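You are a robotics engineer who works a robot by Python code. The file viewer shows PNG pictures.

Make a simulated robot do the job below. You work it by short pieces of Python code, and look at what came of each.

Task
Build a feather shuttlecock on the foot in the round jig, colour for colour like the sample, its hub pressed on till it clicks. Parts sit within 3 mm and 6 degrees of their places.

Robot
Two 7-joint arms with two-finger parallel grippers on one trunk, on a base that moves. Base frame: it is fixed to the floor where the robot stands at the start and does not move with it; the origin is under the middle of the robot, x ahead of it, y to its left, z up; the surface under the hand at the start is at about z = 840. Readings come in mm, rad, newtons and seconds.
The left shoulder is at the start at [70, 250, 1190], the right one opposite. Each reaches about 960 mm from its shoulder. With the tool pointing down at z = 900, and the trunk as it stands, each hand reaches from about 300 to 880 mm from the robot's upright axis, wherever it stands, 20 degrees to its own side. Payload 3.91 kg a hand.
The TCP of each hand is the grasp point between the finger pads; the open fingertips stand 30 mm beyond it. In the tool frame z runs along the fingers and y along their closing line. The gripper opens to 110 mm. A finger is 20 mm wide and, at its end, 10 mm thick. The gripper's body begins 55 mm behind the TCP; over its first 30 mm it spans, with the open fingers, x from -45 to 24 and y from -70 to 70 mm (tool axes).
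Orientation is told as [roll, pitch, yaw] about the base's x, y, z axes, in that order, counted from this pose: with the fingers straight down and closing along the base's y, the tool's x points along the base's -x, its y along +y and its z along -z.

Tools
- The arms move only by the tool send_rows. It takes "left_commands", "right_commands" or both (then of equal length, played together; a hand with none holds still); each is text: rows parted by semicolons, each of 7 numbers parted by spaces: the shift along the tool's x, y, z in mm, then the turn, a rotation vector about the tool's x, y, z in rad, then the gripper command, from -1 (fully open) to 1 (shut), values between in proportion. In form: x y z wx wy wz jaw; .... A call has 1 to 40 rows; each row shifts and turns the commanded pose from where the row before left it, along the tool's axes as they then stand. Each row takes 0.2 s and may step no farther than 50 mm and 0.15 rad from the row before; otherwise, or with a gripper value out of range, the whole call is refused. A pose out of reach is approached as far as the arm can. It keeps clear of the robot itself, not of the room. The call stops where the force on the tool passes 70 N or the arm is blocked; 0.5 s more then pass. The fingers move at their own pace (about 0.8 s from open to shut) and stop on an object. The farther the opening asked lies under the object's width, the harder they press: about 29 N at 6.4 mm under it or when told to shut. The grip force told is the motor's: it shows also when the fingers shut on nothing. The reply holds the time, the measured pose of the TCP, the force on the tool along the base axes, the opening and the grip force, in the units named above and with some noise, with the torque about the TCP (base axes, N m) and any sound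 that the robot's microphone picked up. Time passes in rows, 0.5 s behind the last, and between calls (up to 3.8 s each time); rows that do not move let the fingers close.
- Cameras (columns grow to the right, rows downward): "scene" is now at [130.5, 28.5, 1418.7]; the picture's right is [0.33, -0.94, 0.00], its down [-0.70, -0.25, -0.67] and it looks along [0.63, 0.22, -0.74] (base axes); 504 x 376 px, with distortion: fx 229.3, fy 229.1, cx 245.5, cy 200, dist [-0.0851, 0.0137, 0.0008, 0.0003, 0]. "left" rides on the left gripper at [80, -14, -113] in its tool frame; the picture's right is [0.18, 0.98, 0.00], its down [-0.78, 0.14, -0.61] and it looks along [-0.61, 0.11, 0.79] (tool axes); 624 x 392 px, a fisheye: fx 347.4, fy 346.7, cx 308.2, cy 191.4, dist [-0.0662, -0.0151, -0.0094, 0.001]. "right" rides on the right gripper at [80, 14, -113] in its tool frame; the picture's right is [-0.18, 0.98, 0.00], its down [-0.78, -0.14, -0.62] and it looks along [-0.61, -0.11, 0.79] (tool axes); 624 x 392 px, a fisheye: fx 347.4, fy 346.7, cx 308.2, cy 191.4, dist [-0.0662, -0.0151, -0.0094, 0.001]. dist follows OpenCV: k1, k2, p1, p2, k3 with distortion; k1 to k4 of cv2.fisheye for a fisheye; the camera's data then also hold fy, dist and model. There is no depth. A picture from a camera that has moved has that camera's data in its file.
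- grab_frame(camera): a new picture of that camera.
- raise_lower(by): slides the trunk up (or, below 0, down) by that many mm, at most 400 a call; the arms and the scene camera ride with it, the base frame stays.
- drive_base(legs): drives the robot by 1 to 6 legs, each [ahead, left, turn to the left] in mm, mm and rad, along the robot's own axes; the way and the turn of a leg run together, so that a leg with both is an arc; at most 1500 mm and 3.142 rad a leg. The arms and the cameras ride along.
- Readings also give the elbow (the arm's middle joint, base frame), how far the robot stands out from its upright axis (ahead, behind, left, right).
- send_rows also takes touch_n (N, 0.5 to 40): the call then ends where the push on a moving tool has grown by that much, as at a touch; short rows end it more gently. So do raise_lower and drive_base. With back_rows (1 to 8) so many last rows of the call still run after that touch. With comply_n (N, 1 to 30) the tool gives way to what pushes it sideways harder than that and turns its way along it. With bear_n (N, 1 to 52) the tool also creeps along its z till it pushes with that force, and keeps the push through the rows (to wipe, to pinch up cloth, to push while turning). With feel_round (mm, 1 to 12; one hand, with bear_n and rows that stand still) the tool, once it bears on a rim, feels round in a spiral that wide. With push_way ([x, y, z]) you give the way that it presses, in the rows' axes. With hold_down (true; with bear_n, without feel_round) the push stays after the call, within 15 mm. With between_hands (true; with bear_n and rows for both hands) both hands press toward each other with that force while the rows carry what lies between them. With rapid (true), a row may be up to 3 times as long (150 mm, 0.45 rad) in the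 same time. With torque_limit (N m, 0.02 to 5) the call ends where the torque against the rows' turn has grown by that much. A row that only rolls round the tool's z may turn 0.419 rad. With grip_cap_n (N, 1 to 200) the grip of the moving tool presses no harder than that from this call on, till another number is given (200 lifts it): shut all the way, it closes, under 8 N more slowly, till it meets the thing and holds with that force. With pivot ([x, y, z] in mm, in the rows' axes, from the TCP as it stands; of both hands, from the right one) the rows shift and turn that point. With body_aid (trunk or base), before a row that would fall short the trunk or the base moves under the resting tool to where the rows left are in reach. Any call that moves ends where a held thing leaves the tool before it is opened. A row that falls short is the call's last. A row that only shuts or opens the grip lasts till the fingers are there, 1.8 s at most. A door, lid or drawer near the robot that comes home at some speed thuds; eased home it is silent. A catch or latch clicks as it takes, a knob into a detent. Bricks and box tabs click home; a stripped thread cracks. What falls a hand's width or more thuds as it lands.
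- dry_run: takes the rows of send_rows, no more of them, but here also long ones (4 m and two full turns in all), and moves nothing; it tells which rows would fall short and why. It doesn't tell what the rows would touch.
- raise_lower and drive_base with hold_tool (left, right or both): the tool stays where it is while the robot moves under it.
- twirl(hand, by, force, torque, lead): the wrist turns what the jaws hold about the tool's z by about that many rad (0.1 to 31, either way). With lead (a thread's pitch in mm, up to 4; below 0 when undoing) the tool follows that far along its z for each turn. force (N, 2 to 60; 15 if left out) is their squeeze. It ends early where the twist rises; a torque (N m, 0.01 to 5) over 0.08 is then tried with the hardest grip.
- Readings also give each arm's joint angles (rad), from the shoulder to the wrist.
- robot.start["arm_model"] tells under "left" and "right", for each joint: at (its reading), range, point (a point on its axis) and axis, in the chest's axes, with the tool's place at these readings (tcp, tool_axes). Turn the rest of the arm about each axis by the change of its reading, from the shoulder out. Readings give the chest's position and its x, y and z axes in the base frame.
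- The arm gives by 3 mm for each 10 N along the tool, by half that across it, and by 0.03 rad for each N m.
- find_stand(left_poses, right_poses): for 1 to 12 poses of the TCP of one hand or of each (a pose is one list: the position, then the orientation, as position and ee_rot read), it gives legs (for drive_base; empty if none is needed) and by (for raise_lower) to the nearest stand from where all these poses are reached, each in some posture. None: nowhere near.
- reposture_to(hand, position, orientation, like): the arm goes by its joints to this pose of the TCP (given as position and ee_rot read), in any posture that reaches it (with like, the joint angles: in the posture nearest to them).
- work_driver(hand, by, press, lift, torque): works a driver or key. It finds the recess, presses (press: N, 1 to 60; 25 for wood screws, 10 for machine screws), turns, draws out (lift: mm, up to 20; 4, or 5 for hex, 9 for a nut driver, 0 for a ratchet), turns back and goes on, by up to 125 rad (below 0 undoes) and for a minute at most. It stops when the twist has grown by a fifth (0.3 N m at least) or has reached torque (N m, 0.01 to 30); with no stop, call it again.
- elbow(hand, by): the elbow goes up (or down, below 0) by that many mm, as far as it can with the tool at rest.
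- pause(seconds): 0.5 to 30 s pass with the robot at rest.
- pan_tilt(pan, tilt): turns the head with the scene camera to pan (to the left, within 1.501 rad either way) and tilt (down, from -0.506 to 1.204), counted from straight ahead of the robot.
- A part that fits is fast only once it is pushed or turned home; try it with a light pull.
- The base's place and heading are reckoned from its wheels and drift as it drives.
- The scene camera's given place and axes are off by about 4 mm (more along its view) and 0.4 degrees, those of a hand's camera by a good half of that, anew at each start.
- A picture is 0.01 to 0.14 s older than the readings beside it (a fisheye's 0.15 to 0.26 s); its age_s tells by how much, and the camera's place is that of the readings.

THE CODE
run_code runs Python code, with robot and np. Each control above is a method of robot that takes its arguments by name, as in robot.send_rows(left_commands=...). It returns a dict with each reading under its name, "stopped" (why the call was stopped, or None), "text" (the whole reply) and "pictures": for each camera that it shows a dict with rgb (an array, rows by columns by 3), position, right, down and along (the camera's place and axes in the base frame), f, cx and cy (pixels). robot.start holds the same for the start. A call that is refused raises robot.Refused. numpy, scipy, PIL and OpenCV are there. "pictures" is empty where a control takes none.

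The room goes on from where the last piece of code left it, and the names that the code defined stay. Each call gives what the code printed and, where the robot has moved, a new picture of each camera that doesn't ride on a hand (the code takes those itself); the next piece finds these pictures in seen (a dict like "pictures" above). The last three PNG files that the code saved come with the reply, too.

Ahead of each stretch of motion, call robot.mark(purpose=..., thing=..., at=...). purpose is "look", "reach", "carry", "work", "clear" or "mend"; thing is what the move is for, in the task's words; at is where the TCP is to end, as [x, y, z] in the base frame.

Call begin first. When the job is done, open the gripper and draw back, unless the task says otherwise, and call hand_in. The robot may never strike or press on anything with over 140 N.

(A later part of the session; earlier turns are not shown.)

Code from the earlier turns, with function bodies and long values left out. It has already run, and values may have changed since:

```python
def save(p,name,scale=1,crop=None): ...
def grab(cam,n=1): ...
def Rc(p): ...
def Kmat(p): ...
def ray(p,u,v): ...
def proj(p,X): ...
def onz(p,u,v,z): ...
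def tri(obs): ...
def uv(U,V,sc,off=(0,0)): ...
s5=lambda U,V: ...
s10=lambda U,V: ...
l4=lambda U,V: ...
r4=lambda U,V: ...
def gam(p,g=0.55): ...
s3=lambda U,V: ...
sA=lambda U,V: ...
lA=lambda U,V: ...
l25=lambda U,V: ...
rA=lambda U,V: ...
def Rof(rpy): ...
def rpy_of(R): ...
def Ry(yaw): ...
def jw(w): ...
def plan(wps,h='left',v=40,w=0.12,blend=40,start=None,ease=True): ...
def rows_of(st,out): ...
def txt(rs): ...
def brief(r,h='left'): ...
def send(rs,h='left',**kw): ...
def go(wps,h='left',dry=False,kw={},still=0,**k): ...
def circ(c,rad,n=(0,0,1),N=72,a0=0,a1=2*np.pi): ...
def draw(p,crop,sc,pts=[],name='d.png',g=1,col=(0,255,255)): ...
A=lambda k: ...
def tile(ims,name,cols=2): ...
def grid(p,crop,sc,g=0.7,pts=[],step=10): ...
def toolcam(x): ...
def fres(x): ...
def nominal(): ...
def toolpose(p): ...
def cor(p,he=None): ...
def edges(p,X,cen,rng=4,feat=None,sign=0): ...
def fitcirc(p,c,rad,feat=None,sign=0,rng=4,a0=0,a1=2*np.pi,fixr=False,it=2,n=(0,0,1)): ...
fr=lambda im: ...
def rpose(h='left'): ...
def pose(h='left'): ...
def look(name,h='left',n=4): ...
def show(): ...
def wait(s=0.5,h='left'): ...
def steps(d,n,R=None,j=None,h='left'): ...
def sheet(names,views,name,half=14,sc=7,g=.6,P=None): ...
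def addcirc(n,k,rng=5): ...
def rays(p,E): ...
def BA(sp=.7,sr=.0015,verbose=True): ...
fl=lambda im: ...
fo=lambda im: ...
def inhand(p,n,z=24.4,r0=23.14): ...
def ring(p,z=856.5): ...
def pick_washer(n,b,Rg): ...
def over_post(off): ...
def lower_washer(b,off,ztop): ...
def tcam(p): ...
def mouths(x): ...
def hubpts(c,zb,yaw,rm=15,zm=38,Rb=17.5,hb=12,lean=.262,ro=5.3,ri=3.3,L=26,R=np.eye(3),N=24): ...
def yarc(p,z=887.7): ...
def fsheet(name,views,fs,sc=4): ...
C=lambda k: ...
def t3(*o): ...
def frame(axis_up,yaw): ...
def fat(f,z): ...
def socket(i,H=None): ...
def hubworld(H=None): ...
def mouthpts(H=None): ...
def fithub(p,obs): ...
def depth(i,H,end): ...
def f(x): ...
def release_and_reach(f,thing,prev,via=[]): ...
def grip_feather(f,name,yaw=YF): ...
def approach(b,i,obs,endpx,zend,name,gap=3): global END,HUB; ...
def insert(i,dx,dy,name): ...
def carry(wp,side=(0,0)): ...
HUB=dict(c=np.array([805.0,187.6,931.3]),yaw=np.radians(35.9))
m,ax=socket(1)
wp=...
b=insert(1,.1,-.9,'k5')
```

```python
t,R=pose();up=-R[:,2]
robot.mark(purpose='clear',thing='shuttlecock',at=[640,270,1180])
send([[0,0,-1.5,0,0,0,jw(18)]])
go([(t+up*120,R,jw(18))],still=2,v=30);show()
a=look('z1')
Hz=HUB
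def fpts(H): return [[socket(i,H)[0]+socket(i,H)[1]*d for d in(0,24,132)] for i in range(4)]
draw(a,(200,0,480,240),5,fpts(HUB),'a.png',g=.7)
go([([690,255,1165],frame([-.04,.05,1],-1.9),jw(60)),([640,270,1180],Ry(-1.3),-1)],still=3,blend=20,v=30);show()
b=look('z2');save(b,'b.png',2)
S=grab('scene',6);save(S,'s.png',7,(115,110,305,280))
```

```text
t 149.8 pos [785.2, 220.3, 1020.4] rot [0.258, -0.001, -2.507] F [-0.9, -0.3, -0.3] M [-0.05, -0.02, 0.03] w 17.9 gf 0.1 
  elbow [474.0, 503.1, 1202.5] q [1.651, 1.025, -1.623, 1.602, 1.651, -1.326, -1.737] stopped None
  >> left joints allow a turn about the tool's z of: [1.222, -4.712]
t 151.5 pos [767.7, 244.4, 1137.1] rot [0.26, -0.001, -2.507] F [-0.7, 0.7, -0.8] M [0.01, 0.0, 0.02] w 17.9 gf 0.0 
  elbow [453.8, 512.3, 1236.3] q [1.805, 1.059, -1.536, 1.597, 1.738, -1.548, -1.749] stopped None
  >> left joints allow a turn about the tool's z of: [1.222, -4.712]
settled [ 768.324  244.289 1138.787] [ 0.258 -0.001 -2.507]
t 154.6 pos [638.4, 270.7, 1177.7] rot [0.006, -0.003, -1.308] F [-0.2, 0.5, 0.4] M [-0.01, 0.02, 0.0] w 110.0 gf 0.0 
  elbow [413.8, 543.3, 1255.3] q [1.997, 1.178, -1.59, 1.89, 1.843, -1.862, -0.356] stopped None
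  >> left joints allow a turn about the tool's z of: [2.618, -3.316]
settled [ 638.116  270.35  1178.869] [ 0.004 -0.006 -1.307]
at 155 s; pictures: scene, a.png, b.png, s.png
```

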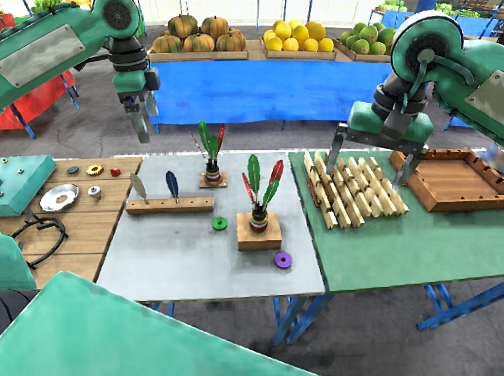

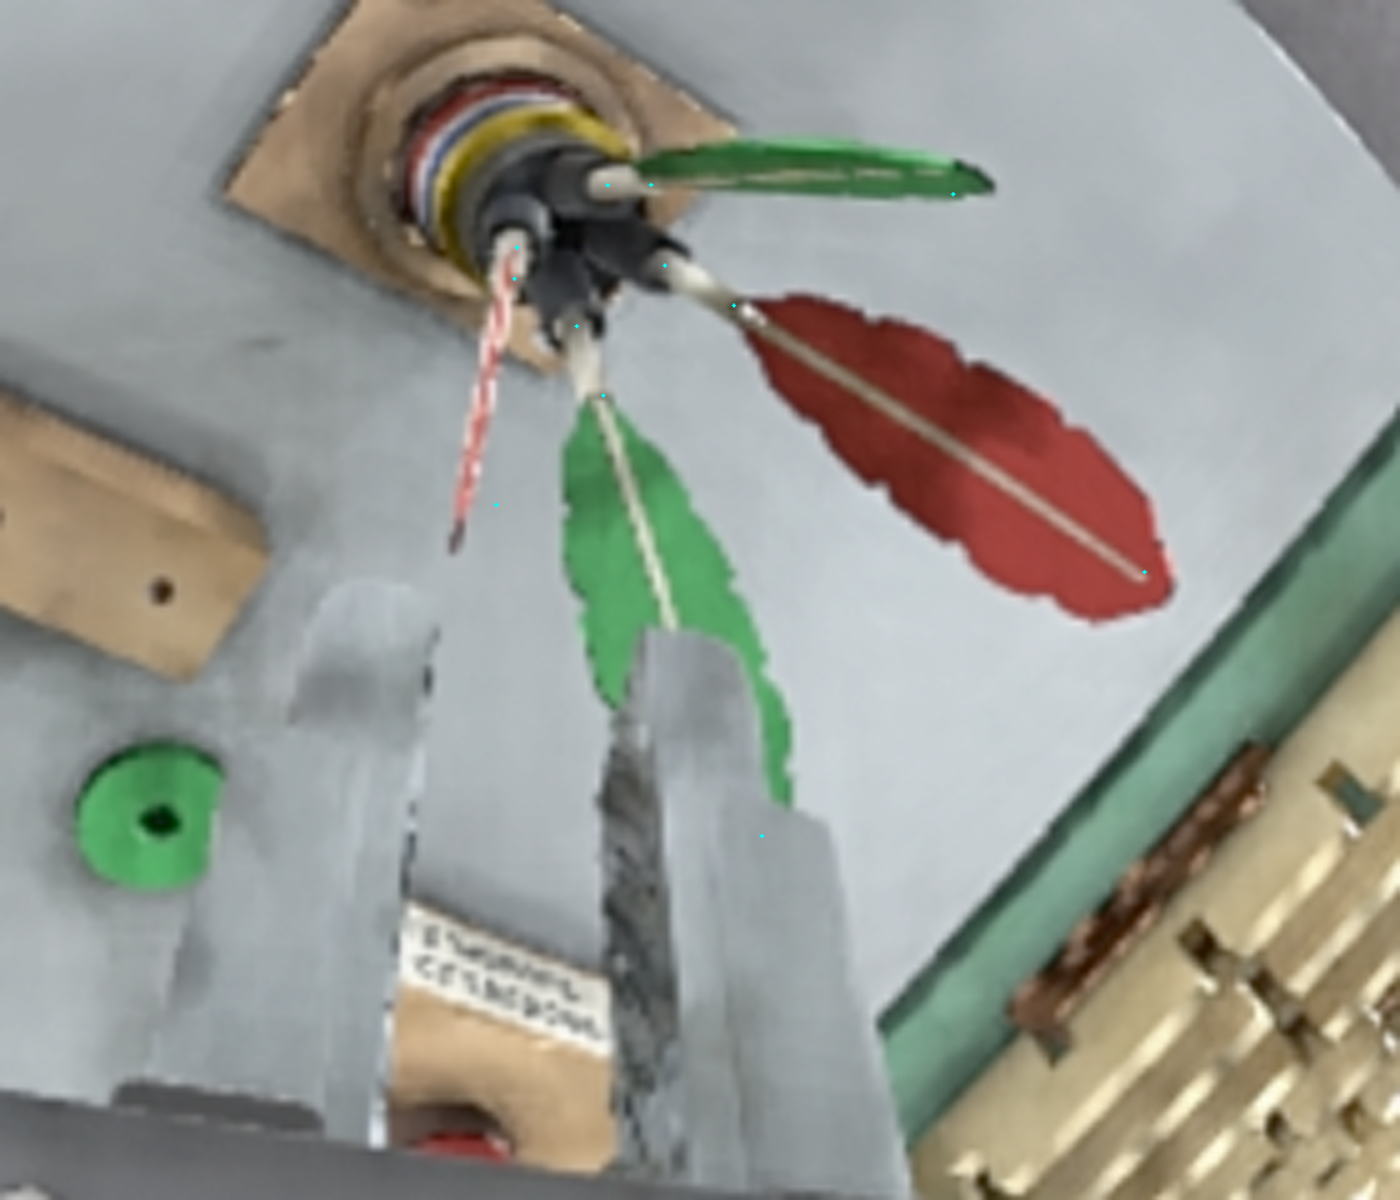

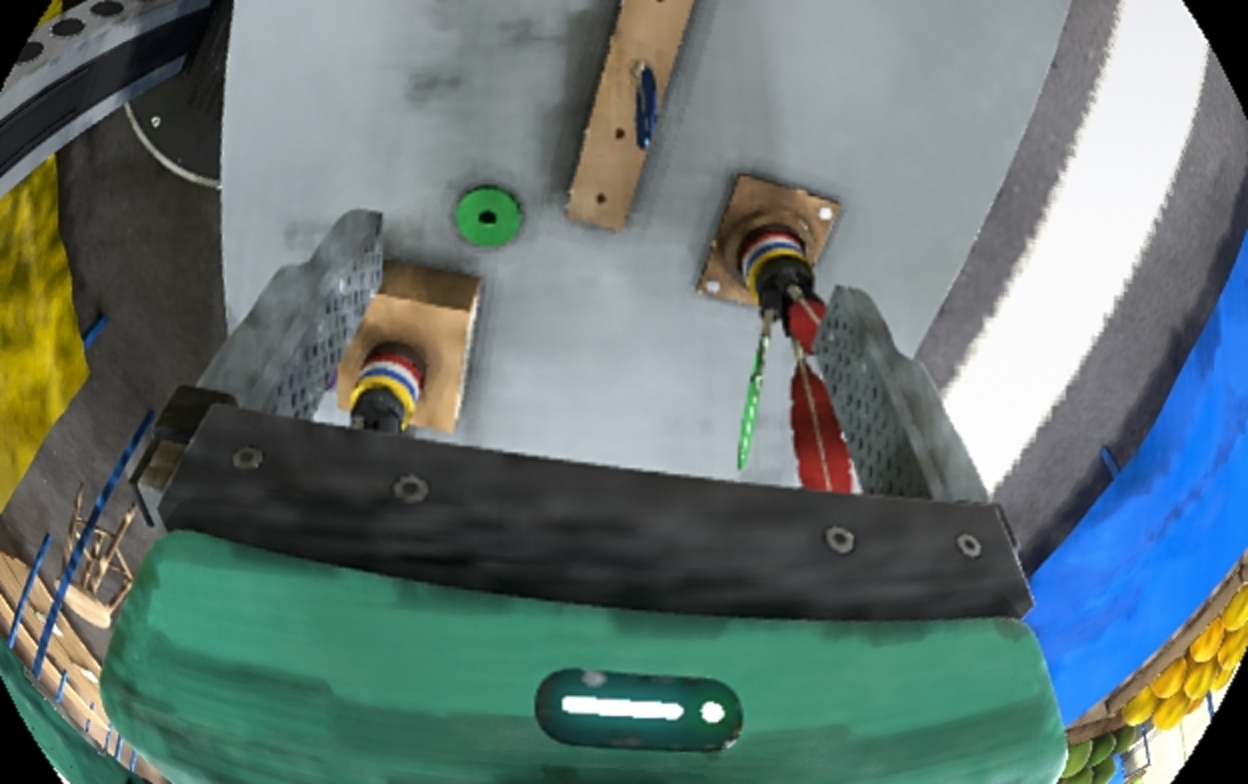

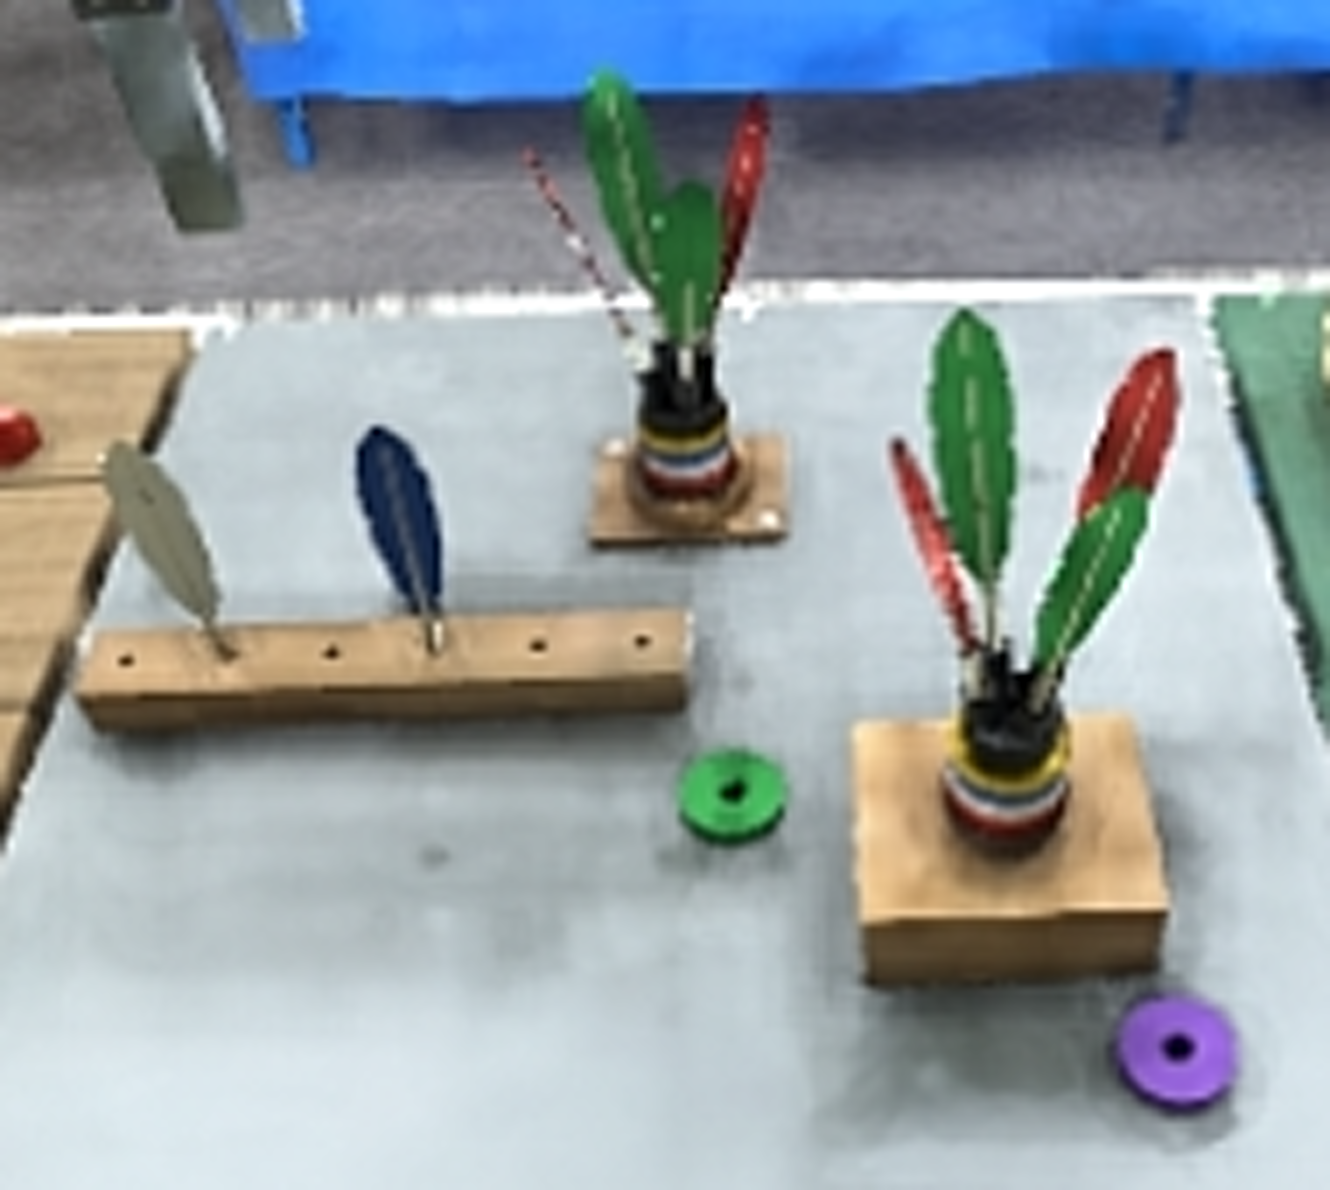

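Request:
hand_in()

```text
Handed in.
```

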